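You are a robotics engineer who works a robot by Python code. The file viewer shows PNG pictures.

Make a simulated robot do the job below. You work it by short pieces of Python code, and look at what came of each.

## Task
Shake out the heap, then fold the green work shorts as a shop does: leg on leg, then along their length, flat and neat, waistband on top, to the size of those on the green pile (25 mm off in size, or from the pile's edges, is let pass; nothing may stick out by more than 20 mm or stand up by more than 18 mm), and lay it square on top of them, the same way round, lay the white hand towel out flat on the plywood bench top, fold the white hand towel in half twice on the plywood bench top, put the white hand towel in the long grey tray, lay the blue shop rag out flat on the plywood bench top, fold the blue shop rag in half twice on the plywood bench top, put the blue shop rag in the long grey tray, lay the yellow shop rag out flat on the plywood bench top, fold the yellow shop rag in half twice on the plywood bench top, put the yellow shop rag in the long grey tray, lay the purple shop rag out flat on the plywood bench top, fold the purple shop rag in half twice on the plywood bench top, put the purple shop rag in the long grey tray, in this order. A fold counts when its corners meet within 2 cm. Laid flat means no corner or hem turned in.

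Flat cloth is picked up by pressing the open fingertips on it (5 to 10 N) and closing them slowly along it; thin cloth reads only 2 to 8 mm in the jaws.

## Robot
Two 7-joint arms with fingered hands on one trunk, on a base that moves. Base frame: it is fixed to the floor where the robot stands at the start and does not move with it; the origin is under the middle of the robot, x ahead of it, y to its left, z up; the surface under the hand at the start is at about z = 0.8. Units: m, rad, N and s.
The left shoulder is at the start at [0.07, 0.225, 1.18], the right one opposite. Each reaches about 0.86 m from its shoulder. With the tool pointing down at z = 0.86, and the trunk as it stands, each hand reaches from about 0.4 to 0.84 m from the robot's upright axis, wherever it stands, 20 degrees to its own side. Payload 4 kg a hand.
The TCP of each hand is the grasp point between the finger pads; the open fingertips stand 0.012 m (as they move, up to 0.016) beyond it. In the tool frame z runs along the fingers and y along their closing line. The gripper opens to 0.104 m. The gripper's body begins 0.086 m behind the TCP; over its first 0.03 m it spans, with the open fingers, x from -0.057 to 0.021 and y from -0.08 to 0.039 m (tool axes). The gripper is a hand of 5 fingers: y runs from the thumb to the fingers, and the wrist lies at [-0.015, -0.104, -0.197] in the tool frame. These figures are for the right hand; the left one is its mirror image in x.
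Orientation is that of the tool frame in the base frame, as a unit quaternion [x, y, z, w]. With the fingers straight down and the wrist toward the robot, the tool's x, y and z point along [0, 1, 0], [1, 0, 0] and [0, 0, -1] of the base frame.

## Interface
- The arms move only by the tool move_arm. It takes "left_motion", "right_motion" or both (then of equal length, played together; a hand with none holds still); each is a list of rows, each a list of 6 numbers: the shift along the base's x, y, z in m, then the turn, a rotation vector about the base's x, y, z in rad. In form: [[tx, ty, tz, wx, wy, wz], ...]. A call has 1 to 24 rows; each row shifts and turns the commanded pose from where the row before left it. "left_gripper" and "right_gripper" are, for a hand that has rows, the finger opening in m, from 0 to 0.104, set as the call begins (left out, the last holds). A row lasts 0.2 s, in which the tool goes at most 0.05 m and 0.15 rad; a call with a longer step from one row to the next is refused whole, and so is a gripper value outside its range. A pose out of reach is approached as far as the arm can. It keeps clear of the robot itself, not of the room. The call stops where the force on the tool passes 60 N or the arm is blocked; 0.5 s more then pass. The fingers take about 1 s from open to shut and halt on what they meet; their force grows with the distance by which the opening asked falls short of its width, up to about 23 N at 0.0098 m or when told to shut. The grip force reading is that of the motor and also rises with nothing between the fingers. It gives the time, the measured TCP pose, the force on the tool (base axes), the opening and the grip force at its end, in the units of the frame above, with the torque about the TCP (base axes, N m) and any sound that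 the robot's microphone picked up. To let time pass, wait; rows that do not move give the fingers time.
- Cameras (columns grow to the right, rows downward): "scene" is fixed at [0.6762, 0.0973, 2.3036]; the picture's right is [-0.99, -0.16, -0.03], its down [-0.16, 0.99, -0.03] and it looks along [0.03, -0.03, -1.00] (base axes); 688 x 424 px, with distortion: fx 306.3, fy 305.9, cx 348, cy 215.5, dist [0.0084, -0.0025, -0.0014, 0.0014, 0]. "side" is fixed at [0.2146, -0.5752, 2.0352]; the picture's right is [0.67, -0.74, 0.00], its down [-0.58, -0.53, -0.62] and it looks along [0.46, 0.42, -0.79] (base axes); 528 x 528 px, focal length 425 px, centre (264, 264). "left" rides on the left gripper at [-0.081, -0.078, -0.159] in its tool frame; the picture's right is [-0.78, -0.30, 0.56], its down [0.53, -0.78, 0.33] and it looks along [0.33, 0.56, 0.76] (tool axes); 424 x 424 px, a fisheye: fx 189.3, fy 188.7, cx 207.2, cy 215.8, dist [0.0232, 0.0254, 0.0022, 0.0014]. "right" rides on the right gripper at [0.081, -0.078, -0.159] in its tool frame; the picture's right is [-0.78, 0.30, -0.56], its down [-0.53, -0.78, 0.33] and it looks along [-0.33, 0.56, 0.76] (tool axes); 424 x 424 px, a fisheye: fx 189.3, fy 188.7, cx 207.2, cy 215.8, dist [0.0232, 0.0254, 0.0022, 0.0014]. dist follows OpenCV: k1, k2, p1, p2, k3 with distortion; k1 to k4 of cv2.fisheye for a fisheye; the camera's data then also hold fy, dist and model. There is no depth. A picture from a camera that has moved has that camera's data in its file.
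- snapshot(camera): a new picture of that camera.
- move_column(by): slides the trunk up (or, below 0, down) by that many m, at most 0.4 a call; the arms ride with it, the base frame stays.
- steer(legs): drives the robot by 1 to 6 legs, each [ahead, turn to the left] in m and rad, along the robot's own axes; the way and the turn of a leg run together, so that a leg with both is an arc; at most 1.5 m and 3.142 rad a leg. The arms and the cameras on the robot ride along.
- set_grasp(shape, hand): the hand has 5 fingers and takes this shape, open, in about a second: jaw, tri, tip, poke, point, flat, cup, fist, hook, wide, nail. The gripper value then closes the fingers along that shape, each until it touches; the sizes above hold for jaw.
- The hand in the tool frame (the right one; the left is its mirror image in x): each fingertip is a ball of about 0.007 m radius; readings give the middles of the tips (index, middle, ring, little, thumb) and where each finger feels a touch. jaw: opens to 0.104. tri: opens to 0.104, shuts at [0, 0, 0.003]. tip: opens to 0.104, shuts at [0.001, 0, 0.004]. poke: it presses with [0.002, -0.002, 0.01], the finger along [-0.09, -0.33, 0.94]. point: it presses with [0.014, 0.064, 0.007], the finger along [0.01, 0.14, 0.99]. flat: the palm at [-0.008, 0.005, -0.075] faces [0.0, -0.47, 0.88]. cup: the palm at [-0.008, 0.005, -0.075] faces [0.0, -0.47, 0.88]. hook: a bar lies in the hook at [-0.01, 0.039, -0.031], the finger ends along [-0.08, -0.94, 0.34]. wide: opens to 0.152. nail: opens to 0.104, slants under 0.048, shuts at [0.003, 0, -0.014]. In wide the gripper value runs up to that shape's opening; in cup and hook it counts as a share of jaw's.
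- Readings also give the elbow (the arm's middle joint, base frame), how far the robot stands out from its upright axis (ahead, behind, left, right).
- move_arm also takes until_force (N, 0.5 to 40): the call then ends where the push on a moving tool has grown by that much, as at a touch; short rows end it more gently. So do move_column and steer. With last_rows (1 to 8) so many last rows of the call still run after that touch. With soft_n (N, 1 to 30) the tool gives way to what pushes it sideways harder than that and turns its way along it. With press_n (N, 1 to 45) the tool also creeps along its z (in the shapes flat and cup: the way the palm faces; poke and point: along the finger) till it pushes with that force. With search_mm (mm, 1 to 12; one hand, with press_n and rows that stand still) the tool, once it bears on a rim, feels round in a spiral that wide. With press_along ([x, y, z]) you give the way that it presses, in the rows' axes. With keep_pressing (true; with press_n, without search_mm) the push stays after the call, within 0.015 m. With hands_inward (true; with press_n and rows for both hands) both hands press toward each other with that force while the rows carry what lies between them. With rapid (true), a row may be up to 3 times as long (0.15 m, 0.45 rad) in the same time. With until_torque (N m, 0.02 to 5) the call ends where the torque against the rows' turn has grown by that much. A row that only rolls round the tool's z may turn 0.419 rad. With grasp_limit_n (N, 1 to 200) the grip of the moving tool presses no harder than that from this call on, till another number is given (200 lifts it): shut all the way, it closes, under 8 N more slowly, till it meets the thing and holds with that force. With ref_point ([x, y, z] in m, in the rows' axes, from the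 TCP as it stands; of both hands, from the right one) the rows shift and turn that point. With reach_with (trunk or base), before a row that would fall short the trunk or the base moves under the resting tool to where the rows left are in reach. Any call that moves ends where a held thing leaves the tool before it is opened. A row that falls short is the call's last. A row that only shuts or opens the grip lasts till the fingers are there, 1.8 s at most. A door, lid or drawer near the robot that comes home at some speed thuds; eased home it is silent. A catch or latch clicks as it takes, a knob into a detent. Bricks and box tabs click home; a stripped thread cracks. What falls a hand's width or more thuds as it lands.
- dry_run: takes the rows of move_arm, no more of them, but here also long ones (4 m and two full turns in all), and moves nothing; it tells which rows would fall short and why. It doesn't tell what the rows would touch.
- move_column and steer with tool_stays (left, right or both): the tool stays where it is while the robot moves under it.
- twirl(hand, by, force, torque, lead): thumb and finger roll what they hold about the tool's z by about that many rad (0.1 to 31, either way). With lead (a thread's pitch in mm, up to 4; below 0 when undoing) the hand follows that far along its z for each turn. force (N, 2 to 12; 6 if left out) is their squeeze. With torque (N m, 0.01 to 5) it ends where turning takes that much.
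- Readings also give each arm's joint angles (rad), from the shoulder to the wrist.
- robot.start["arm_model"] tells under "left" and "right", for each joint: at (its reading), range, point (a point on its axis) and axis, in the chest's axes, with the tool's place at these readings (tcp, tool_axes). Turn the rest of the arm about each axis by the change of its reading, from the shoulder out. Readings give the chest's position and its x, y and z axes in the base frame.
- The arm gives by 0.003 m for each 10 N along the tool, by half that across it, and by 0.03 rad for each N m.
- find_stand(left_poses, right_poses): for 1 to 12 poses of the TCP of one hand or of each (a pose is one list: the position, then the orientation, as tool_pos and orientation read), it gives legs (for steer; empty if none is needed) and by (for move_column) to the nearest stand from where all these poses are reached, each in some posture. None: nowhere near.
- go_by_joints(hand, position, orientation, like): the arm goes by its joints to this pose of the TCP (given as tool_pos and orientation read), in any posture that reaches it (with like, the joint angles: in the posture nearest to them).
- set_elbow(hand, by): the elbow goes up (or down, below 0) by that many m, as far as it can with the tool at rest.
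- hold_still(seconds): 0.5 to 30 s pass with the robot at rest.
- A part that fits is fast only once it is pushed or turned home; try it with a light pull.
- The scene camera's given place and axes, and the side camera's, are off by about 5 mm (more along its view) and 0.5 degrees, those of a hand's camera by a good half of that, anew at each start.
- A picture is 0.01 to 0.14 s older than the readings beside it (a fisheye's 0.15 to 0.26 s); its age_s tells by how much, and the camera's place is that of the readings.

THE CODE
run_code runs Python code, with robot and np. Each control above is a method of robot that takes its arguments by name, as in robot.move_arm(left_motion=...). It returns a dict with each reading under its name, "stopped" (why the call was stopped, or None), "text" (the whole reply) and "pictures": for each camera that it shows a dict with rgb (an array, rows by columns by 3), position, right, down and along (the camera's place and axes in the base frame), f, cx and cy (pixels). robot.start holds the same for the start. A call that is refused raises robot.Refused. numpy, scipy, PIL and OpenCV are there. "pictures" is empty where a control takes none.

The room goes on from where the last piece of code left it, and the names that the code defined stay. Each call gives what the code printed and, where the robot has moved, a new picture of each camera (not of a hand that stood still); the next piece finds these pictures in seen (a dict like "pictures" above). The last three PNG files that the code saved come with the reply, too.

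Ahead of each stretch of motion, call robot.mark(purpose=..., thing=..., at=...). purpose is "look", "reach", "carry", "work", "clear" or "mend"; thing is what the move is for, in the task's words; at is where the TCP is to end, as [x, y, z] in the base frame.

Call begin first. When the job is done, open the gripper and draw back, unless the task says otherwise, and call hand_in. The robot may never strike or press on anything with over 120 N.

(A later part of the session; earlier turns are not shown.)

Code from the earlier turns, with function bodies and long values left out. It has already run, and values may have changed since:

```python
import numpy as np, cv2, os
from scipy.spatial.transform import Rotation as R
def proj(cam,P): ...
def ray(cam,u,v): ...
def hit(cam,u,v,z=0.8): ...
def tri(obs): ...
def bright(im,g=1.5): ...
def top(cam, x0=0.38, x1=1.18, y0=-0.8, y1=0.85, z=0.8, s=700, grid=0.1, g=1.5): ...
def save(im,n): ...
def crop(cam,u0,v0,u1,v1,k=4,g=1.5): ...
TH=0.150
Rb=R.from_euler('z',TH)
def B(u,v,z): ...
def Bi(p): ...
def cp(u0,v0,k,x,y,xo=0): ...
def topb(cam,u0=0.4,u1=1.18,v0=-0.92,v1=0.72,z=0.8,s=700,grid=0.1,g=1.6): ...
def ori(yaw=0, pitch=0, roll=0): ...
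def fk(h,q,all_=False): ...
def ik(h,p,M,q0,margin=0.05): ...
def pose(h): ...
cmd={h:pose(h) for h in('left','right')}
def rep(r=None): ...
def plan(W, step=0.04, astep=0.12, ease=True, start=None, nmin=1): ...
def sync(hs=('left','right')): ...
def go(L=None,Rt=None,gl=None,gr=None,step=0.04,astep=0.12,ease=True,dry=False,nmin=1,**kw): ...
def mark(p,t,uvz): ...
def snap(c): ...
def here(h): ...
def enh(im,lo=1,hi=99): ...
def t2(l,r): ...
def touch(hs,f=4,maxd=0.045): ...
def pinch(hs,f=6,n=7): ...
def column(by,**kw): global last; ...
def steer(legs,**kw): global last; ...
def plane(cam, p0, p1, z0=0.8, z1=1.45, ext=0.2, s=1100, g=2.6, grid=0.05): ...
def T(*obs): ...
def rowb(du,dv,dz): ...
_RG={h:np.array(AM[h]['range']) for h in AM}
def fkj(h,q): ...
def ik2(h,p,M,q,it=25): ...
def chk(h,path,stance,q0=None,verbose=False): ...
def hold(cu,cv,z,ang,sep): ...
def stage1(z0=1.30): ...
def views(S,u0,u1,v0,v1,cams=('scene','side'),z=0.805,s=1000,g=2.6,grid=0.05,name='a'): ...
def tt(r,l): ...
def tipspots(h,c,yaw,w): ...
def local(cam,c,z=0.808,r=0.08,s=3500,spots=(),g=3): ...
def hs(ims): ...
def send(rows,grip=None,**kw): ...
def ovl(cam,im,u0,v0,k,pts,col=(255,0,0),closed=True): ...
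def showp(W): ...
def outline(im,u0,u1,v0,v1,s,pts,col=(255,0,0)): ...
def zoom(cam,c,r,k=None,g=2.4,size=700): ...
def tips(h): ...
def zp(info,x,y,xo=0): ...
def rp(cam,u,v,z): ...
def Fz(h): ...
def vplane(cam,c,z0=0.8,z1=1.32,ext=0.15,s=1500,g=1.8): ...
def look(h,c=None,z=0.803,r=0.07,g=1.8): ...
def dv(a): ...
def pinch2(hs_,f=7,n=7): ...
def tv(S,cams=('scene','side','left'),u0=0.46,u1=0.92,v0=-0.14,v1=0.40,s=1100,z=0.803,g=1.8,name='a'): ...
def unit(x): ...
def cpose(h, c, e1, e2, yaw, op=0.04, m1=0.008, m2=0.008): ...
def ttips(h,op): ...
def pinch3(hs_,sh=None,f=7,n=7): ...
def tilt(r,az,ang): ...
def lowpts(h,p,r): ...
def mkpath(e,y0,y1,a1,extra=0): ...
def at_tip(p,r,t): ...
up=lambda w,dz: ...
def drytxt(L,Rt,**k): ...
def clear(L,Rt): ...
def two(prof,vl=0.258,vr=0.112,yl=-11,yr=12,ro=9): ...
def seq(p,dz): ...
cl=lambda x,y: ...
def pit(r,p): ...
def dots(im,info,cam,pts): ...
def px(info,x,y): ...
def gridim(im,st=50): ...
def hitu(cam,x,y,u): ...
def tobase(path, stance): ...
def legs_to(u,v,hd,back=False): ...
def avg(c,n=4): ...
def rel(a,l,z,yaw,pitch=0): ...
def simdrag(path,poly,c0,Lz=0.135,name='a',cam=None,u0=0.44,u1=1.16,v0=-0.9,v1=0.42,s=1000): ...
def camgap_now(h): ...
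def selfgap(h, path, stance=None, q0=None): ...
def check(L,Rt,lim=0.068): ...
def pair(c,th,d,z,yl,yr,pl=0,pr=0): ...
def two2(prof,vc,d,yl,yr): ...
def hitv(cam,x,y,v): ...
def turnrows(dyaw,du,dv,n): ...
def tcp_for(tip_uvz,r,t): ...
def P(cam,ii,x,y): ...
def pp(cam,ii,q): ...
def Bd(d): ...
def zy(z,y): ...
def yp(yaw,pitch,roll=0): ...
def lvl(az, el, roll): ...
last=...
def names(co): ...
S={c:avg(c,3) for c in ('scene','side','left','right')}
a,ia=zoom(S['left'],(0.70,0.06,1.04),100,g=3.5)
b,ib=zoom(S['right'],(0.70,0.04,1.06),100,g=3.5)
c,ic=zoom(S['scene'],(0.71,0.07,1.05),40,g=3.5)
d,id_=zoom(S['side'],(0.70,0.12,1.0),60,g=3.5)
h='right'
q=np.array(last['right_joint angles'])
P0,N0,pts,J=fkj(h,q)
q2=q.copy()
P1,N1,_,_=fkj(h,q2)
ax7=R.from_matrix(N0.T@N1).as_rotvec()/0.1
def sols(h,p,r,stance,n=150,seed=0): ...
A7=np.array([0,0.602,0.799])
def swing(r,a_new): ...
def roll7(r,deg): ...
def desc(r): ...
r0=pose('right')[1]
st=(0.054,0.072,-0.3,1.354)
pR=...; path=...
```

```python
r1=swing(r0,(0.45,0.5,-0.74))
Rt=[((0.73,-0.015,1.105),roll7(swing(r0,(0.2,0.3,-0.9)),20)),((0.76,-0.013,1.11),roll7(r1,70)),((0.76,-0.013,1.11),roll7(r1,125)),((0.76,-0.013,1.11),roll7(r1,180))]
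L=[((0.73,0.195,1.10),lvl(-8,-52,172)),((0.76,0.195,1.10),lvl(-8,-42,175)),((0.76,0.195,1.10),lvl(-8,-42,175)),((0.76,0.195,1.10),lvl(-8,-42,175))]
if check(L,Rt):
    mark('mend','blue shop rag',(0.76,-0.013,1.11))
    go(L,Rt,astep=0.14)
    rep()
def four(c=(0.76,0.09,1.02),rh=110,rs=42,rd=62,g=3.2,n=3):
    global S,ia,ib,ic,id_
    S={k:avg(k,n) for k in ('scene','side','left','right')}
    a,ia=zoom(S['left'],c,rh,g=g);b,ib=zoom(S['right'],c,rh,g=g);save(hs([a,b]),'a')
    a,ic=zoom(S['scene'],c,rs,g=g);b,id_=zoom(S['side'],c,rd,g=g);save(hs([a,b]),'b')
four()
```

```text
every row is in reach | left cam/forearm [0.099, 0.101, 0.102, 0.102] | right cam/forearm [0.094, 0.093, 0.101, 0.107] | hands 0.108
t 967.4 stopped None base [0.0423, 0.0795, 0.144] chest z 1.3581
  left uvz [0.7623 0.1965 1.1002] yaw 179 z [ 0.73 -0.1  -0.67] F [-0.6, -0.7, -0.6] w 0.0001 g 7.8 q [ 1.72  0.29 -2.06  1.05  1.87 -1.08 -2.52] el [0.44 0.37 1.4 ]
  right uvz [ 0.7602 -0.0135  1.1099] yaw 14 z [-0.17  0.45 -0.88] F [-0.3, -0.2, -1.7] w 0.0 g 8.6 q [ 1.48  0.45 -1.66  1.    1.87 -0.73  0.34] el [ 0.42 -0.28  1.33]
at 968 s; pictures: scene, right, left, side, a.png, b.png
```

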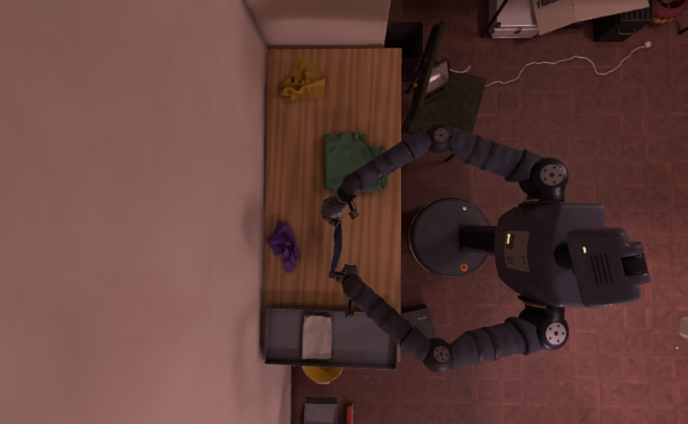

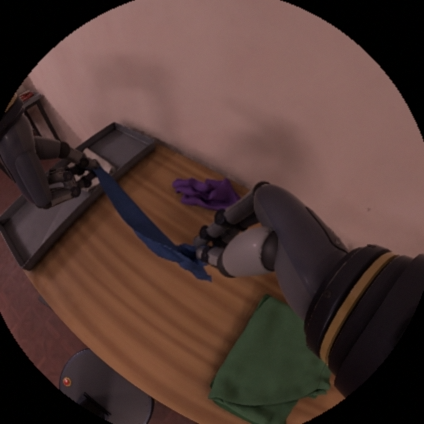

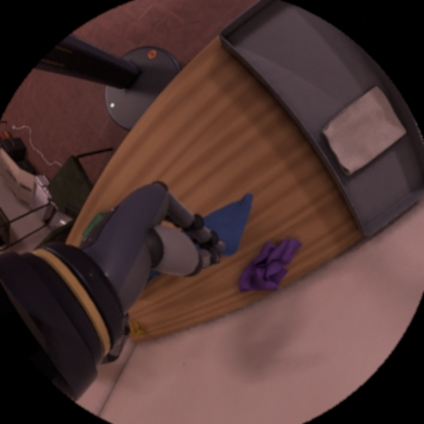

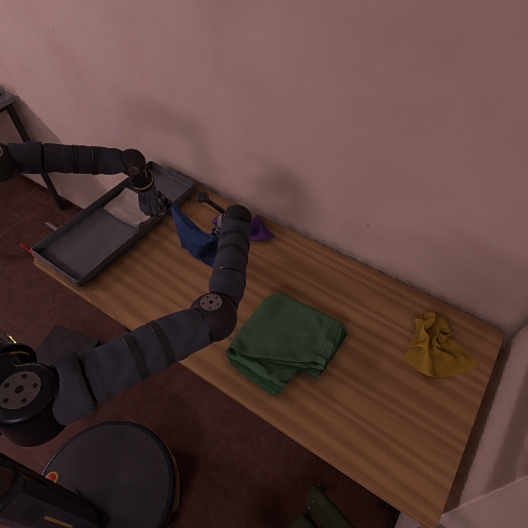

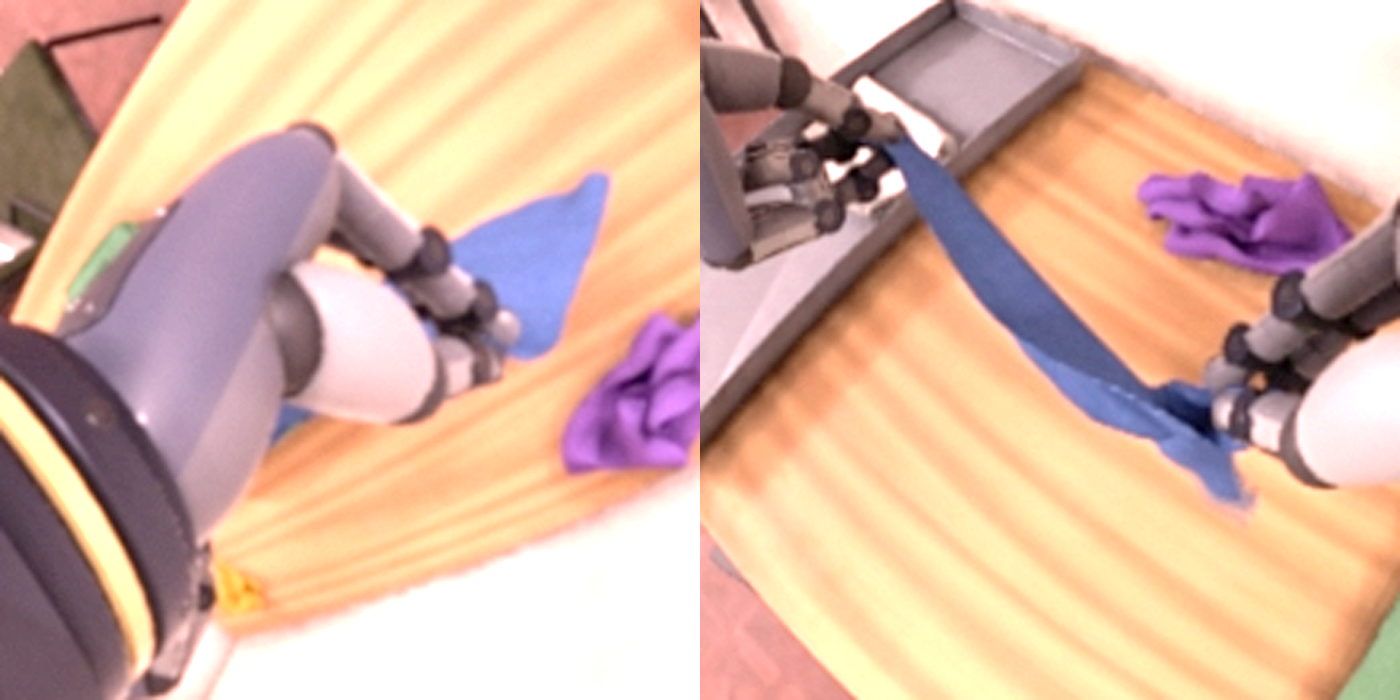

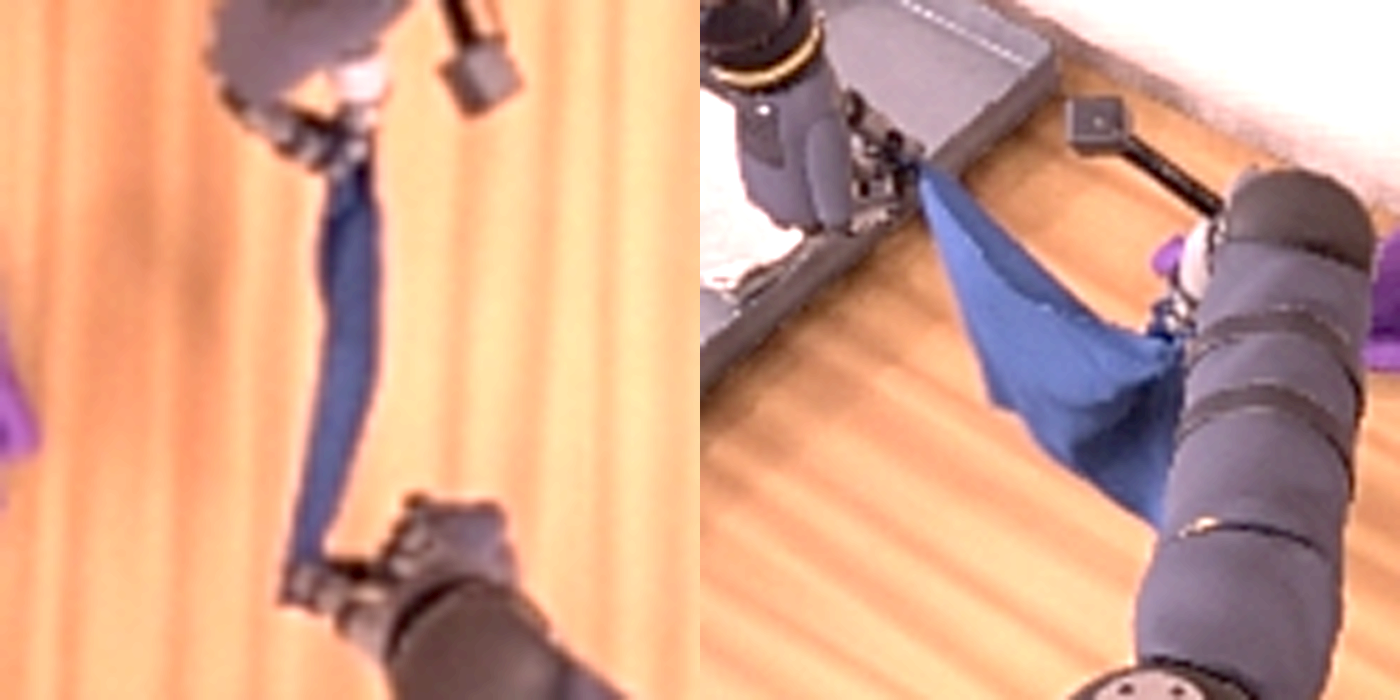

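```python
Rt=[((0.76,-0.015,1.105),roll7(r1,230)),((0.76,-0.018,1.10),roll7(r1,270)),((0.76,-0.02,1.10),roll7(r1,305))]
L=[((0.76,0.196,1.10),None)]*3
L=[(p,cmd['left'][1]) for p,_ in L]
if check(L,Rt):
    mark('mend','blue shop rag',(0.76,-0.02,1.10))
    go(L,Rt,astep=0.14)
    rep()
four()
```

```text
every row is in reach | left cam/forearm [0.104, 0.103, 0.103] | right cam/forearm [0.107, 0.107, 0.106] | hands 0.161
t 974.2 stopped None base [0.0423, 0.0795, 0.144] chest z 1.36
  left uvz [0.761  0.1954 1.1004] yaw 179 z [ 0.73 -0.1  -0.67] F [-0.4, 0.5, -0.2] w 0.0001 g 8.0 q [ 1.72  0.29 -2.06  1.06  1.87 -1.07 -2.51] el [0.44 0.38 1.4 ]
  right uvz [ 0.7615 -0.0201  1.1007] yaw -95 z [ 0.57  0.8  -0.19] F [-0.6, 0.1, 0.2] w 0.0 g 7.8 q [ 1.62  0.55 -2.06  1.31  1.97 -0.42  2.66] el [ 0.41 -0.31  1.36]
at 974 s; pictures: scene, right, side, a.png, b.png
```

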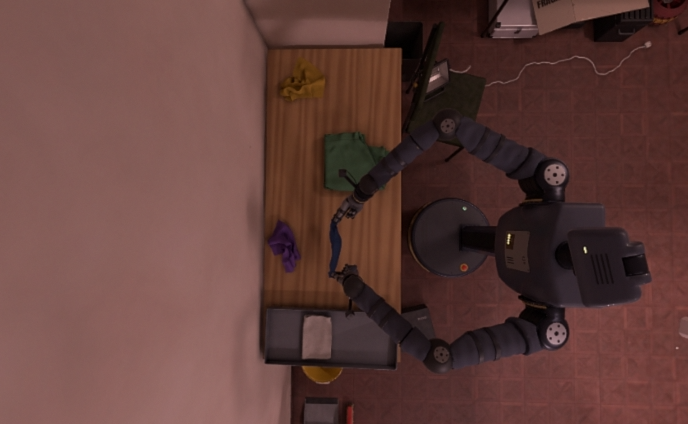

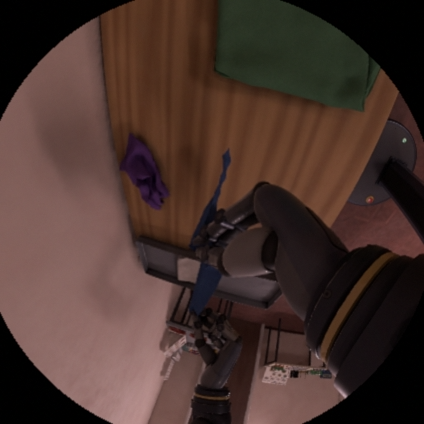

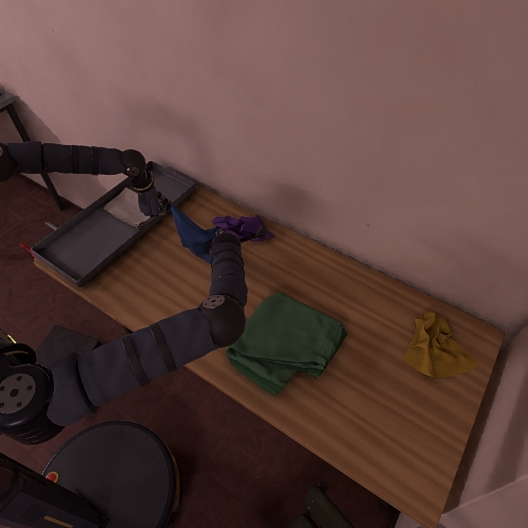

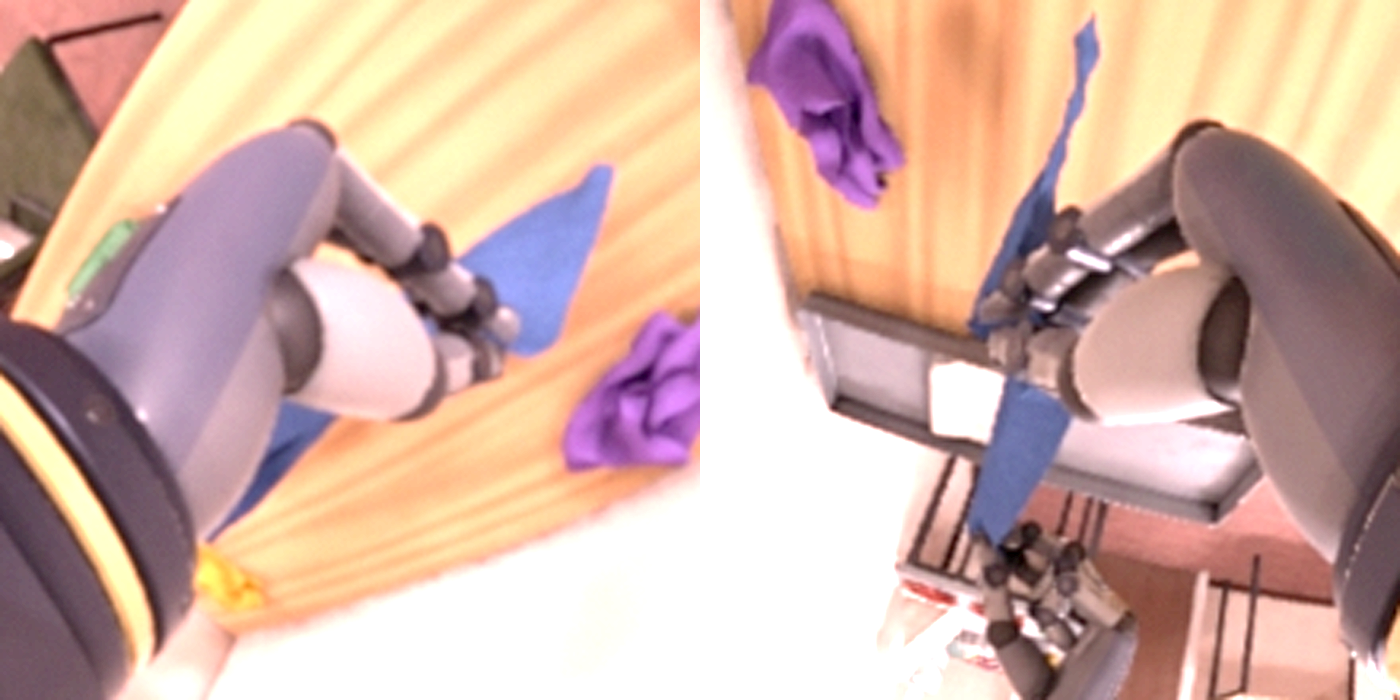

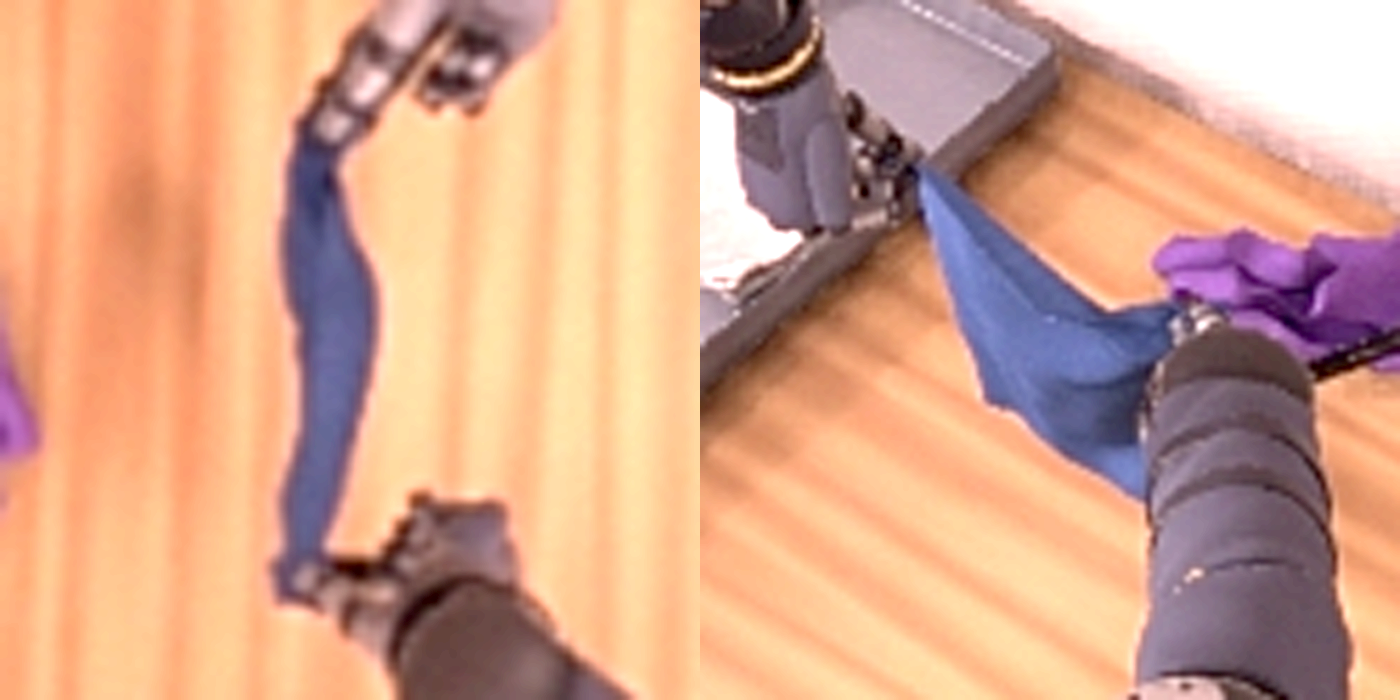

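```python
rR=cmd['right'][1];rL=cmd['left'][1]
print(desc(rR),desc(rL))
print(tips('left').round(3),tips('right').round(3))
st=(0.054,0.072,-0.3,1.36)
for rRl in [lvl(48,-28,172),lvl(45,-35,165),lvl(40,-35,160)]:
    print(desc(rRl))
    pr=[(0.53,1.07),(0.58,0.985),(0.65,0.93),(0.715,0.895),(0.61,0.895),(0.55,0.83)]
    path=[((u,-0.027,z),rRl) for u,z in pr]
    for cz in (1.36,1.28):
        chk('right',path,(0.054,0.072,-0.3,cz),verbose=True);print(selfgap('right',path,stance=(0.054,0.072,-0.3,cz)))
path=[((u,0.2,z),lvl(-20,-35,178)) for u,z in pr]
chk('left',path,(0.054,0.072,-0.3,1.36),verbose=True);print(selfgap('left',path))
```

```text
x [ 0.82 -0.56  0.12] y [-0.02 -0.22 -0.97] z [ 0.58  0.79 -0.19] x [-0.08 -0.99  0.06] y [-0.67  0.01 -0.74] z [ 0.74 -0.1  -0.67]
[[0.766 0.203 1.101]
 [0.763 0.187 1.096]
 [0.713 0.177 1.149]
 [0.71  0.166 1.153]
 [0.77  0.192 1.104]] [[ 0.772 -0.024  1.098]
 [ 0.757 -0.012  1.099]
 [ 0.704 -0.057  1.115]
 [ 0.691 -0.055  1.115]
 [ 0.765 -0.018  1.105]]
x [ 0.78 -0.61  0.12] y [-0.21 -0.44 -0.87] z [ 0.59  0.66 -0.47]
    right [ 0.53 -0.03  1.07] e0.063/0.063 x0.38 m0.04 [ 2.03  0.66 -2.53  1.98  1.92 -0.41  2.96] el [ 0.37 -0.35  1.46] wr [ 0.49 -0.15  1.26]
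    right [ 0.58 -0.03  0.98] e0.050/0.057 x0.45 m0.04 [ 1.78  0.52 -2.53  1.71  1.89 -0.27  2.96] el [ 0.41 -0.31  1.4 ] wr [ 0.53 -0.14  1.17]
    right [ 0.65 -0.03  0.93] e0.027/0.039 x0.51 m0.04 [ 1.61  0.36 -2.53  1.4   1.94 -0.22  2.96] el [ 0.44 -0.26  1.36] wr [ 0.57 -0.12  1.11]
    right [ 0.72 -0.03  0.9 ] e0.001/0.015 x0.57 m0.04 [ 1.47  0.22 -2.53  1.11  1.98 -0.23  2.96] el [ 0.44 -0.22  1.31] wr [ 0.61 -0.1   1.08]
    right [ 0.61 -0.03  0.9 ] e0.038/0.038 x0.51 m0.04 [ 1.53  0.39 -2.53  1.43  1.88 -0.17  2.96] el [ 0.43 -0.27  1.33] wr [ 0.55 -0.13  1.08]
    right [ 0.55 -0.03  0.83] e0.051/0.051 x0.52 m0.04 [ 1.35  0.41 -2.53  1.39  1.79 -0.06  2.96] el [ 0.42 -0.28  1.28] wr [ 0.5  -0.14  1.01]
[0.042, 0.043, 0.055, 0.088, 0.059, 0.043]
    right [ 0.53 -0.03  1.07] e0.055/0.055 x0.36 m0.04 [ 2.27  0.66 -2.53  2.06  2.06 -0.53  2.96] el [ 0.34 -0.35  1.44] wr [ 0.49 -0.14  1.26]
    right [ 0.58 -0.03  0.98] e0.048/0.052 x0.42 m0.04 [ 2.    0.56 -2.53  1.84  1.97 -0.39  2.96] el [ 0.39 -0.32  1.38] wr [ 0.53 -0.14  1.17]
    right [ 0.65 -0.03  0.93] e0.028/0.038 x0.48 m0.04 [ 1.82  0.42 -2.53  1.57  1.99 -0.32  2.96] el [ 0.42 -0.28  1.34] wr [ 0.57 -0.12  1.12]
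    right [ 0.72 -0.03  0.9 ] e0.006/0.017 x0.53 m0.04 [ 1.68  0.29 -2.53  1.3   2.02 -0.3   2.96] el [ 0.44 -0.24  1.3 ] wr [ 0.62 -0.11  1.08]
    right [ 0.61 -0.03  0.9 ] e0.041/0.041 x0.47 m0.04 [ 1.74  0.46 -2.53  1.61  1.92 -0.26  2.96] el [ 0.42 -0.29  1.32] wr [ 0.55 -0.13  1.08]
    right [ 0.55 -0.03  0.83] e0.058/0.058 x0.47 m0.04 [ 1.57  0.5  -2.53  1.62  1.81 -0.16  2.96] el [ 0.42 -0.3   1.26] wr [ 0.51 -0.15  1.01]
[0.051, 0.051, 0.058, 0.085, 0.057, 0.039]
x [ 0.79 -0.58  0.21] y [-0.21 -0.57 -0.79] z [ 0.58  0.58 -0.57]
    right [ 0.53 -0.03  1.07] e0.072/0.072 x0.40 m0.04 [ 2.08  0.55 -2.53  1.94  1.96 -0.54  2.96] el [ 0.38 -0.32  1.48] wr [ 0.51 -0.12  1.28]
    right [ 0.58 -0.03  0.98] e0.062/0.068 x0.46 m0.04 [ 1.81  0.44 -2.53  1.67  1.9  -0.43  2.96] el [ 0.42 -0.28  1.42] wr [ 0.55 -0.12  1.19]
    right [ 0.65 -0.03  0.93] e0.038/0.050 x0.52 m0.04 [ 1.63  0.29 -2.53  1.35  1.92 -0.39  2.96] el [ 0.44 -0.24  1.36] wr [ 0.59 -0.1   1.13]
    right [ 0.72 -0.03  0.9 ] e0.012/0.026 x0.58 m0.04 [ 1.48  0.17 -2.53  1.04  1.94 -0.4   2.96] el [ 0.45 -0.2   1.32] wr [ 0.62 -0.08  1.09]
    right [ 0.61 -0.03  0.9 ] e0.050/0.050 x0.52 m0.04 [ 1.56  0.33 -2.53  1.39  1.87 -0.34  2.96] el [ 0.44 -0.25  1.34] wr [ 0.56 -0.11  1.09]
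    right [ 0.55 -0.03  0.83] e0.066/0.066 x0.52 m0.04 [ 1.39  0.35 -2.53  1.36  1.79 -0.23  2.96] el [ 0.43 -0.26  1.29] wr [ 0.52 -0.12  1.02]
[0.039, 0.038, 0.044, 0.074, 0.045, 0.029]
    right [ 0.53 -0.03  1.07] e0.062/0.062 x0.38 m0.04 [ 2.32  0.53 -2.53  2.02  2.1  -0.65  2.96] el [ 0.35 -0.31  1.47] wr [ 0.5  -0.11  1.28]
    right [ 0.58 -0.03  0.98] e0.057/0.061 x0.43 m0.04 [ 2.03  0.46 -2.53  1.8   1.99 -0.53  2.96] el [ 0.4  -0.29  1.4 ] wr [ 0.54 -0.11  1.19]
    right [ 0.65 -0.03  0.93] e0.038/0.048 x0.49 m0.04 [ 1.84  0.34 -2.53  1.51  1.98 -0.47  2.96] el [ 0.43 -0.25  1.35] wr [ 0.59 -0.1   1.13]
    right [ 0.72 -0.03  0.9 ] e0.016/0.027 x0.54 m0.04 [ 1.69  0.22 -2.53  1.24  1.99 -0.46  2.96] el [ 0.45 -0.22  1.3 ] wr [ 0.63 -0.08  1.09]
    right [ 0.61 -0.03  0.9 ] e0.052/0.052 x0.48 m0.04 [ 1.77  0.38 -2.53  1.57  1.92 -0.42  2.96] el [ 0.43 -0.27  1.33] wr [ 0.57 -0.11  1.1 ]
    right [ 0.55 -0.03  0.83] e0.071/0.071 x0.48 m0.04 [ 1.61  0.43 -2.53  1.59  1.82 -0.33  2.96] el [ 0.43 -0.28  1.28] wr [ 0.53 -0.13  1.03]
[0.05, 0.046, 0.05, 0.073, 0.046, 0.03]
x [ 0.75 -0.59  0.28] y [-0.19 -0.61 -0.77] z [ 0.63  0.53 -0.57]
    right [ 0.53 -0.03  1.07] e0.087/0.087 x0.40 m0.04 [ 2.08  0.53 -2.53  1.92  1.96 -0.57  2.96] el [ 0.38 -0.31  1.49] wr [ 0.51 -0.12  1.28]
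    right [ 0.58 -0.03  0.98] e0.076/0.082 x0.46 m0.04 [ 1.82  0.42 -2.53  1.65  1.9  -0.45  2.96] el [ 0.42 -0.28  1.42] wr [ 0.55 -0.11  1.19]
    right [ 0.65 -0.03  0.93] e0.052/0.065 x0.53 m0.04 [ 1.63  0.28 -2.53  1.33  1.92 -0.42  2.96] el [ 0.44 -0.23  1.36] wr [ 0.59 -0.1   1.13]
    right [ 0.72 -0.03  0.9 ] e0.026/0.040 x0.58 m0.04 [ 1.48  0.15 -2.53  1.    1.94 -0.43  2.96] el [ 0.45 -0.19  1.31] wr [ 0.63 -0.08  1.09]
    right [ 0.61 -0.03  0.9 ] e0.065/0.065 x0.52 m0.04 [ 1.56  0.31 -2.53  1.36  1.87 -0.36  2.96] el [ 0.44 -0.25  1.34] wr [ 0.57 -0.11  1.09]
    right [ 0.55 -0.03  0.83] e0.080/0.080 x0.53 m0.04 [ 1.39  0.33 -2.53  1.34  1.8  -0.25  2.96] el [ 0.43 -0.25  1.29] wr [ 0.53 -0.12  1.02]
[0.038, 0.031, 0.032, 0.057, 0.03, 0.021]
    right [ 0.53 -0.03  1.07] e0.076/0.076 x0.38 m0.04 [ 2.33  0.5  -2.53  2.    2.1  -0.67  2.96] el [ 0.35 -0.3   1.47] wr [ 0.5  -0.1   1.29]
    right [ 0.58 -0.03  0.98] e0.072/0.075 x0.43 m0.04 [ 2.04  0.45 -2.53  1.78  1.99 -0.56  2.96] el [ 0.4  -0.29  1.4 ] wr [ 0.55 -0.11  1.2 ]
    right [ 0.65 -0.03  0.93] e0.052/0.062 x0.50 m0.04 [ 1.84  0.32 -2.53  1.49  1.97 -0.5   2.96] el [ 0.43 -0.25  1.35] wr [ 0.59 -0.1   1.13]
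    right [ 0.72 -0.03  0.9 ] e0.030/0.042 x0.55 m0.04 [ 1.69  0.21 -2.53  1.21  1.98 -0.49  2.96] el [ 0.45 -0.21  1.3 ] wr [ 0.63 -0.08  1.09]
    right [ 0.61 -0.03  0.9 ] e0.066/0.066 x0.49 m0.04 [ 1.78  0.37 -2.53  1.55  1.92 -0.45  2.96] el [ 0.43 -0.26  1.33] wr [ 0.57 -0.11  1.1 ]
    right [ 0.55 -0.03  0.83] e0.086/0.086 x0.48 m0.04 [ 1.61  0.42 -2.53  1.57  1.82 -0.35  2.96] el [ 0.43 -0.28  1.28] wr [ 0.53 -0.12  1.03]
[0.046, 0.038, 0.039, 0.057, 0.034, 0.028]
    left [0.53 0.2  1.07] e0.000/0.000 x0.33 m0.32 [ 1.72  0.75 -2.07  2.2   1.11 -1.04 -1.87] el [0.38 0.51 1.39] wr [0.43 0.22 1.27]
    left [0.58 0.2  0.98] e0.000/0.000 x0.40 m0.53 [ 1.48  0.67 -2.04  1.91  1.   -0.93 -1.98] el [0.39 0.49 1.33] wr [0.48 0.22 1.18]
    left [0.65 0.2  0.93] e0.000/0.000 x0.49 m0.59 [ 1.34  0.55 -1.97  1.53  1.11 -0.82 -2.22] el [0.41 0.45 1.29] wr [0.55 0.22 1.13]
    left [0.72 0.2  0.9 ] e0.000/0.000 x0.56 m0.46 [ 1.24  0.39 -1.9   1.12  1.29 -0.75 -2.54] el [0.42 0.4  1.25] wr [0.62 0.22 1.09]
    left [0.61 0.2  0.9 ] e0.000/0.000 x0.47 m0.64 [ 1.22  0.58 -1.93  1.6   0.92 -0.84 -2.12] el [0.39 0.46 1.25] wr [0.51 0.22 1.09]
    left [0.55 0.2  0.83] e0.000/0.000 x0.47 m0.65 [ 1.02  0.59 -1.92  1.62  0.66 -0.82 -1.97] el [0.36 0.46 1.21] wr [0.45 0.22 1.03]
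[0.093, 0.095, 0.102, 0.106, 0.104, 0.103]
at 974 s; pictures: none, as the robot has not moved
```

```python
def trace(h,path,stance,q0=None):
    su,sv,hd,cz=stance;Rc=R.from_euler('z',TH+np.radians(hd));c=B(su,sv,cz)
    q=np.array(q0 if q0 is not None else last[h+'_joint angles']);P_,N,_,_=fkj(h,q);r0=R.from_matrix(N);em=0;qs=[];els=[];gap=9;s_=1 if h=='right' else -1
    for p,r in path:
        p1=Rc.inv().apply(B(*p)-c);r1=Rc.inv()*r;dr=(r1*r0.inv()).as_rotvec()
        n=int(max(np.linalg.norm(p1-P_)/0.05,np.linalg.norm(dr)/0.2))+1
        for s in np.arange(1,n+1)/n:
            rr=R.from_rotvec(s*dr)*r0;p2=P_+s*(p1-P_);q,e,pts=ik2(h,p2,rr.as_matrix(),q);em=max(em,e)
            cm=p2+rr.apply([0.081*s_,-0.078,-0.159]);w=pts[5];d=unit(pts[3]-w);t=np.clip((cm-w)@d,0,0.3);gap=min(gap,np.linalg.norm(cm-w-t*d))
        P_=p1;r0=r1;qs.append(q);els.append(Bi(Rc.apply(pts[3])+c))
    return em,np.array(qs),np.array(els),gap
pr=[(0.53,1.07),(0.58,0.985),(0.65,0.93),(0.715,0.895),(0.61,0.895),(0.55,0.83)]
for bu in (0.054,-0.06):
  for cz in (1.36,1.22):
    for a_,e_,r_ in [(54,-12,187),(54,-20,190),(54,-20,205),(65,-20,190),(65,-25,200),(45,-20,215),(75,-25,190)]:
        rr=lvl(a_,e_,-(360-r_));em,qs,els,gap=trace('right',[((u,-0.027,z),rr) for u,z in pr],(bu,0.072,-0.3,cz))
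        print(bu,cz,(a_,e_,r_),'e%.3f'%em,'q7',qs[:,6].round(2),'gap %.3f'%gap,desc(rr) if bu>0 and cz>1.3 else '')
```

```text
0.054 1.36 (54, -12, 187) e0.026 q7 [2.96 2.13 2.27 2.16 2.53 2.37] gap 0.077 x [ 0.79 -0.6  -0.12] y [-0.22 -0.1  -0.97] z [ 0.57  0.79 -0.21]
0.054 1.36 (54, -20, 190) e0.026 q7 [2.96 2.96 2.71 2.41 2.91 2.6 ] gap 0.077 x [ 0.76 -0.63 -0.16] y [-0.34 -0.17 -0.93] z [ 0.55  0.76 -0.34]
0.054 1.36 (54, -20, 205) e0.004 q7 [2.96 2.77 2.58 2.38 2.7  2.64] gap 0.102 x [ 0.65 -0.65 -0.4 ] y [-0.52 -0.   -0.85] z [ 0.55  0.76 -0.34]
0.054 1.36 (65, -20, 190) e0.001 q7 [2.96 2.72 2.4  2.11 2.52 2.56] gap 0.106 x [ 0.87 -0.47 -0.16] y [-0.3  -0.23 -0.93] z [ 0.4   0.85 -0.34]
0.054 1.36 (65, -25, 200) e0.000 q7 [2.96 2.74 2.49 2.21 2.6  2.61] gap 0.106 x [ 0.79 -0.53 -0.31] y [-0.48 -0.22 -0.85] z [ 0.38  0.82 -0.42]
0.054 1.36 (45, -20, 215) e0.007 q7 [2.96 2.81 2.7  2.56 2.81 2.67] gap 0.098 x [ 0.44 -0.72 -0.54] y [-0.6   0.21 -0.77] z [ 0.66  0.66 -0.34]
0.054 1.36 (75, -25, 190) e0.000 q7 [2.8  2.58 2.29 1.94 2.37 2.41] gap 0.106 x [ 0.93 -0.33 -0.16] y [-0.28 -0.36 -0.89] z [ 0.23  0.88 -0.42]
0.054 1.22 (54, -12, 187) e0.020 q7 [2.96 2.96 2.81 2.57 2.96 2.02] gap 0.084 
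0.054 1.22 (54, -20, 190) e0.019 q7 [2.96 2.96 2.84 2.66 2.96 2.96] gap 0.085 
0.054 1.22 (54, -20, 205) e0.006 q7 [2.96 2.89 2.77 2.64 2.91 2.9 ] gap 0.100 
0.054 1.22 (65, -20, 190) e0.000 q7 [2.96 2.83 2.61 2.41 2.76 2.96] gap 0.106 
0.054 1.22 (65, -25, 200) e0.000 q7 [2.96 2.84 2.67 2.5  2.8  2.91] gap 0.106 
0.054 1.22 (45, -20, 215) e0.021 q7 [2.96 2.96 2.89 2.81 2.96 2.83] gap 0.085 
0.054 1.22 (75, -25, 190) e0.000 q7 [2.83 2.69 2.48 2.26 2.59 2.7 ] gap 0.106 
-0.06 1.36 (54, -12, 187) e0.044 q7 [2.96 2.58 2.16 1.97 1.68 1.49] gap 0.048 
-0.06 1.36 (54, -20, 190) e0.045 q7 [2.96 2.69 2.32 2.16 1.92 1.77] gap 0.045 
-0.06 1.36 (54, -20, 205) e0.057 q7 [2.91 2.65 2.28 2.29 2.41 2.4 ] gap 0.106 
-0.06 1.36 (65, -20, 190) e0.059 q7 [2.67 2.41 1.95 1.99 2.11 2.13] gap 0.106 
-0.06 1.36 (65, -25, 200) e0.071 q7 [2.73 2.5  2.   2.05 1.99 1.89] gap 0.081 
-0.06 1.36 (45, -20, 215) e0.054 q7 [2.96 2.77 2.51 2.35 2.62 2.58] gap 0.106 
-0.06 1.36 (75, -25, 190) e0.075 q7 [2.49 2.25 1.75 1.79 1.86 1.98] gap 0.106 
-0.06 1.22 (54, -12, 187) e0.000 q7 [2.96 2.75 2.49 2.16 2.64 2.76] gap 0.106 
-0.06 1.22 (54, -20, 190) e0.000 q7 [2.96 2.81 2.59 2.19 2.75 2.89] gap 0.106 
-0.06 1.22 (54, -20, 205) e0.017 q7 [2.96 2.8  2.6  2.39 2.74 2.78] gap 0.106 
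-0.06 1.22 (65, -20, 190) e0.019 q7 [2.77 2.59 2.33 2.08 2.46 2.54] gap 0.106 
-0.06 1.22 (65, -25, 200) e0.065 q7 [2.84 2.67 2.41 2.26 2.1  2.  ] gap 0.049 
-0.06 1.22 (45, -20, 215) e0.084 q7 [2.96 2.92 2.79 2.47 2.45 2.31] gap 0.073 
-0.06 1.22 (75, -25, 190) e0.052 q7 [2.59 2.42 2.13 1.87 2.27 2.36] gap 0.106
at 974 s; pictures: none, as the robot has not moved
```

```python
rR=lvl(60,-20,-168);rL=lvl(-18,-36,178)
pr=[(0.61,1.075),(0.66,0.985),(0.73,0.93),(0.79,0.895),(0.69,0.895),(0.63,0.83)]
LL=[((u,0.203,z),rL) for u,z in pr];RR=[((u,-0.025,z),rR) for u,z in pr]
print(check(LL,RR))
L=[((0.68,0.2,1.095),lvl(-13,-39,176)),LL[0]];Rt=[((0.68,-0.022,1.095),lvl(57,-16,-170)),RR[0]]
if check(L,Rt):
    mark('work','blue shop rag',(0.61,0.09,1.075))
    go(L,Rt,step=0.03);rep();four((0.61,0.09,0.98),rd=75)
```

```text
right hand would fall short: row 13 (row 13: the arm is stretched; short by 0.023 m and 0.0 rad; another posture of the arm reaches the last pose; with reach_with the robot looks for a place from which the rows are in reach) | left cam/forearm [0.1, 0.101, 0.105, 0.107, 0.107, 0.106] | right cam/forearm [0.107, 0.106, 0.106, 0.107, 0.107, 0.107] | hands 0.172
False
every row is in reach | left cam/forearm [0.101, 0.099] | right cam/forearm [0.106, 0.107] | hands 0.171
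t 976.2 stopped None base [0.0423, 0.0795, 0.144] chest z 1.3556
  left uvz [0.6113 0.2019 1.0753] yaw 166 z [ 0.77 -0.25 -0.59] F [-0.8, -0.7, -0.5] w 0.0001 g 8.0 q [ 1.85  0.61 -2.18  1.89  1.39 -0.88 -2.08] el [0.39 0.47 1.42]
  right uvz [ 0.6104 -0.025   1.0754] yaw -152 z [ 0.47  0.81 -0.34] F [1.1, 1.1, 0.5] w 0.0 g 7.7 q [ 1.78  0.74 -2.22  1.77  2.01 -0.5   2.89] el [ 0.37 -0.37  1.4 ]
at 977 s; pictures: scene, right, left, side, a.png, b.png
```

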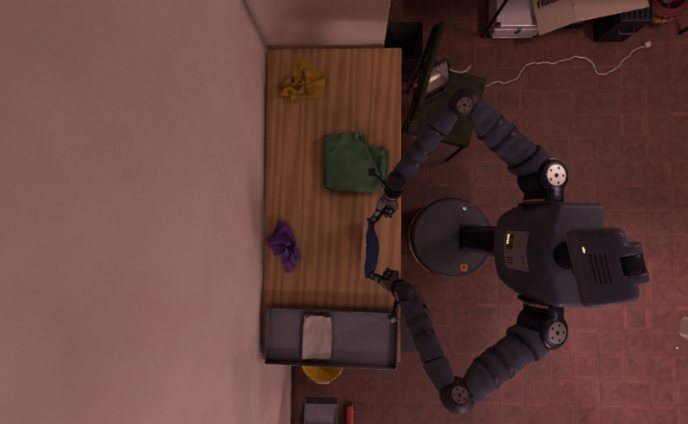

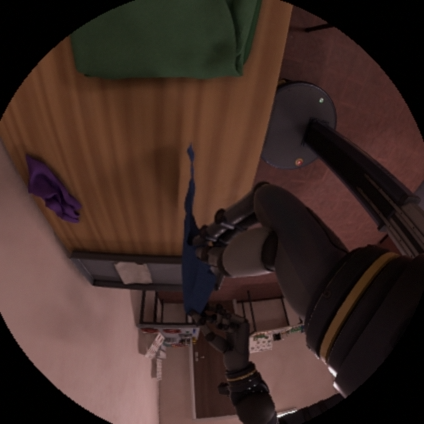

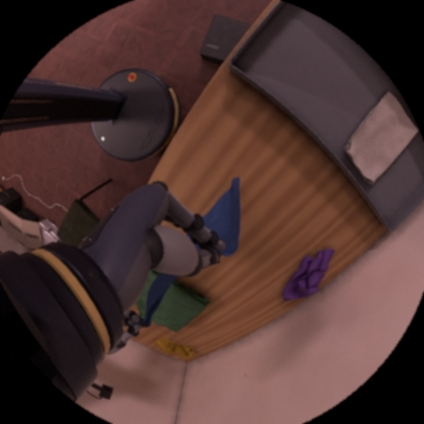

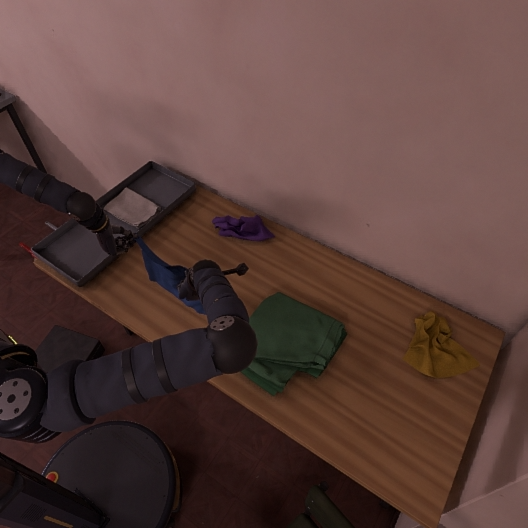

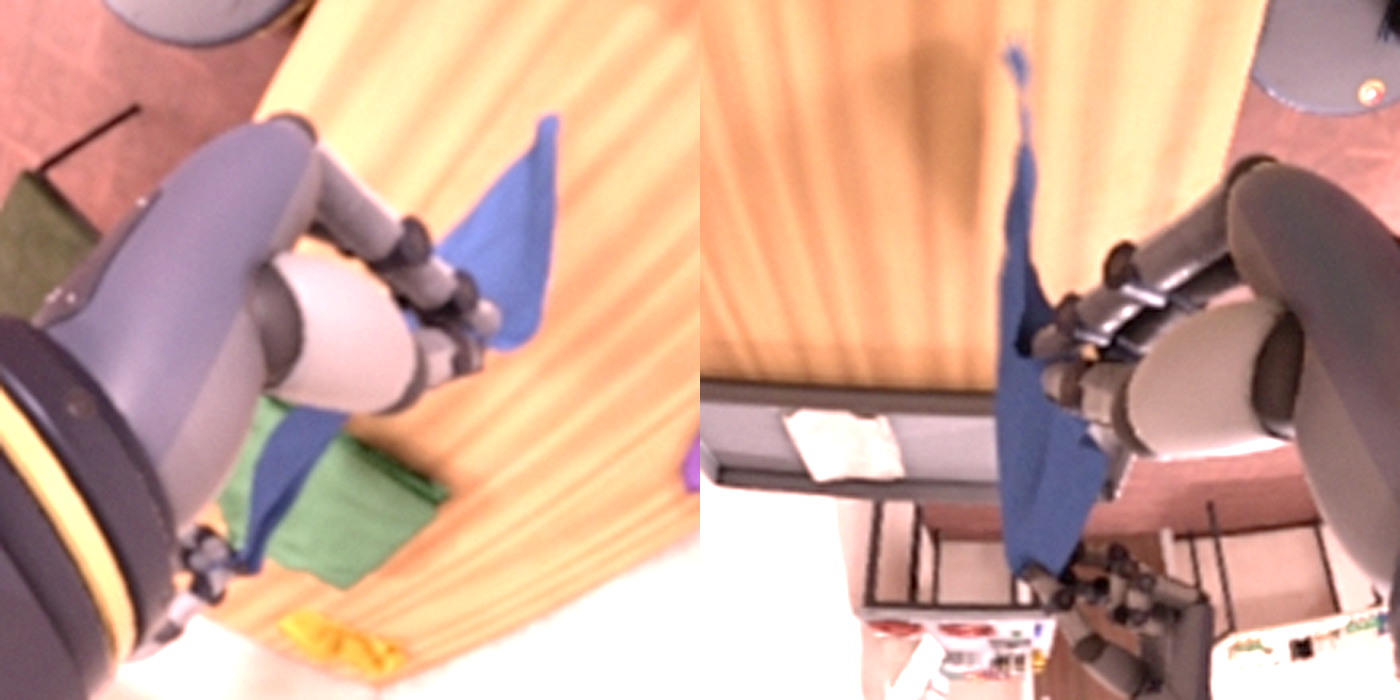

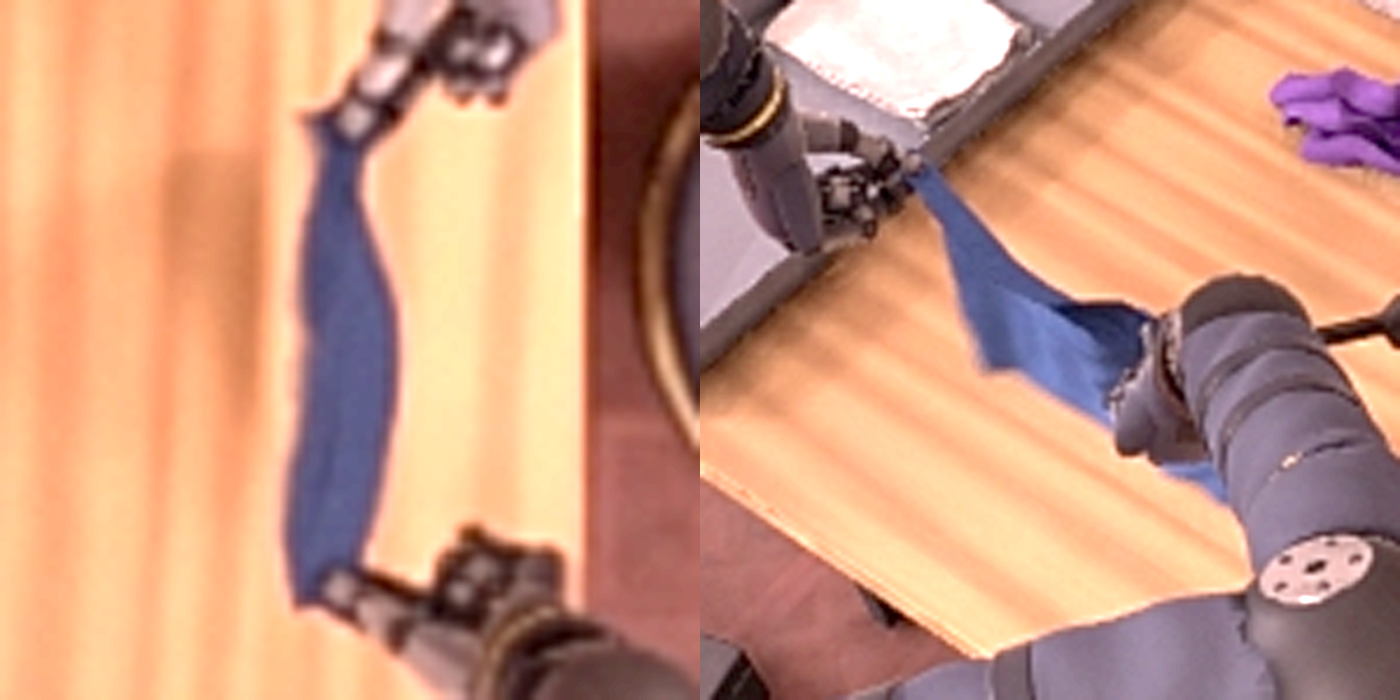

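```python
print('LL',T(P(S['left'],ia,557,116),P(S['side'],id_,282,372)))
print('RL',T(P(S['right'],ib,312,42),P(S['scene'],ic,297,112)))
for z in (0.81,0.83): print(Bi(hit(S['right'],*px(ib,312,42),z)).round(3),Bi(hit(S['left'],*px(ia,557,116),z)).round(3))
pr=[(0.62,1.05),(0.66,0.995),(0.72,0.945),(0.765,0.905)]
LL=[((u,0.203,z),rL) for u,z in pr];RR=[((u,-0.025,z),rR) for u,z in pr]
print(check(LL,RR))
```

```text
LL (array([0.6463, 0.2285, 0.8169]), array([0.0057, 0.0057]))
RL (array([ 0.6354, -0.0381,  0.8547]), array([0.0001, 0.0001]))
[ 0.636 -0.018  0.81 ] [0.654 0.226 0.81 ]
[ 0.636 -0.027  0.83 ] [0.649 0.23  0.83 ]
right hand would fall short: row 7 (row 7: the arm is stretched; short by 0.004 m and 0.0 rad; the last pose is in reach with the trunk moved by -0.15 m; with reach_with the robot looks for a place from which the rows are in reach) | left cam/forearm [0.102, 0.103, 0.106, 0.107] | right cam/forearm [0.107, 0.106, 0.107, 0.107] | hands 0.188
False
at 979 s; pictures: scene, side
```

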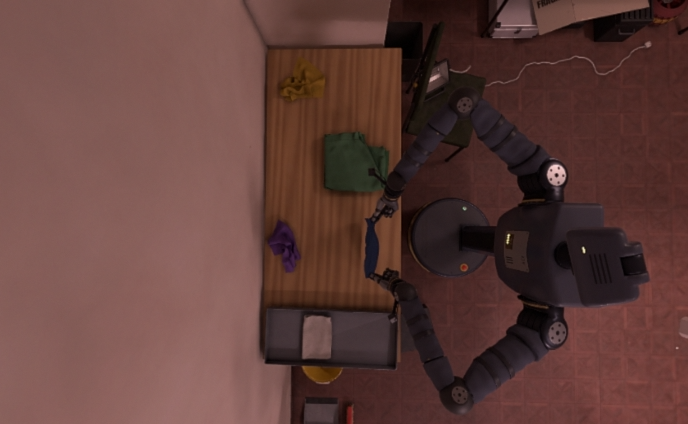

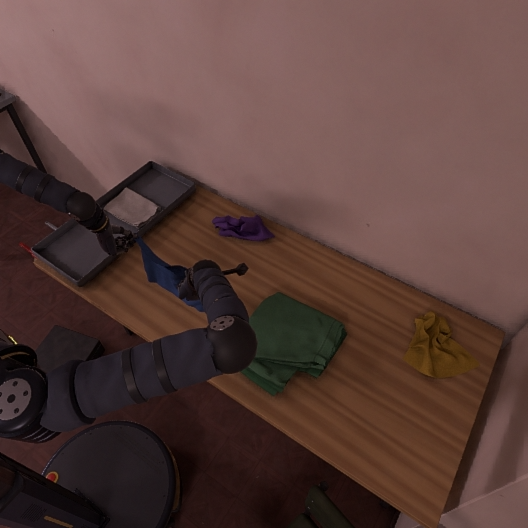

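```python
mark('work','blue shop rag',(0.765,0.09,0.91))
column(-0.025)
pr=[(0.645,1.03),(0.685,0.99),(0.725,0.948),(0.762,0.912)]
LL=[((u,0.204,z),rL) for u,z in pr];RR=[((u,-0.026,z),rR) for u,z in pr]
if check(LL,RR):
    go(LL,RR,step=0.03);rep();four((0.72,0.09,0.83),rh=130,rs=50,rd=70)
```

```text
every row is in reach | left cam/forearm [0.103, 0.104, 0.106, 0.107] | right cam/forearm [0.106, 0.106, 0.107, 0.107] | hands 0.188
t 983.3 stopped None base [0.0423, 0.0795, 0.144] chest z 1.3333
  left uvz [0.7612 0.2049 0.9106] yaw 165 z [ 0.77 -0.25 -0.59] F [-0.5, -0.3, -0.1] w 0.0001 g 7.8 q [ 1.4   0.28 -2.07  0.94  1.65 -0.75 -2.7 ] el [0.44 0.37 1.27]
  right uvz [ 0.7639 -0.0265  0.9125] yaw -152 z [ 0.47  0.82 -0.34] F [-0.4, -0.9, 0.0] w 0.0 g 7.3 q [ 1.2   0.24 -1.77  0.5   2.31 -0.88  2.12] el [ 0.42 -0.22  1.21]
at 983 s; pictures: scene, right, left, side, a.png, b.png
```

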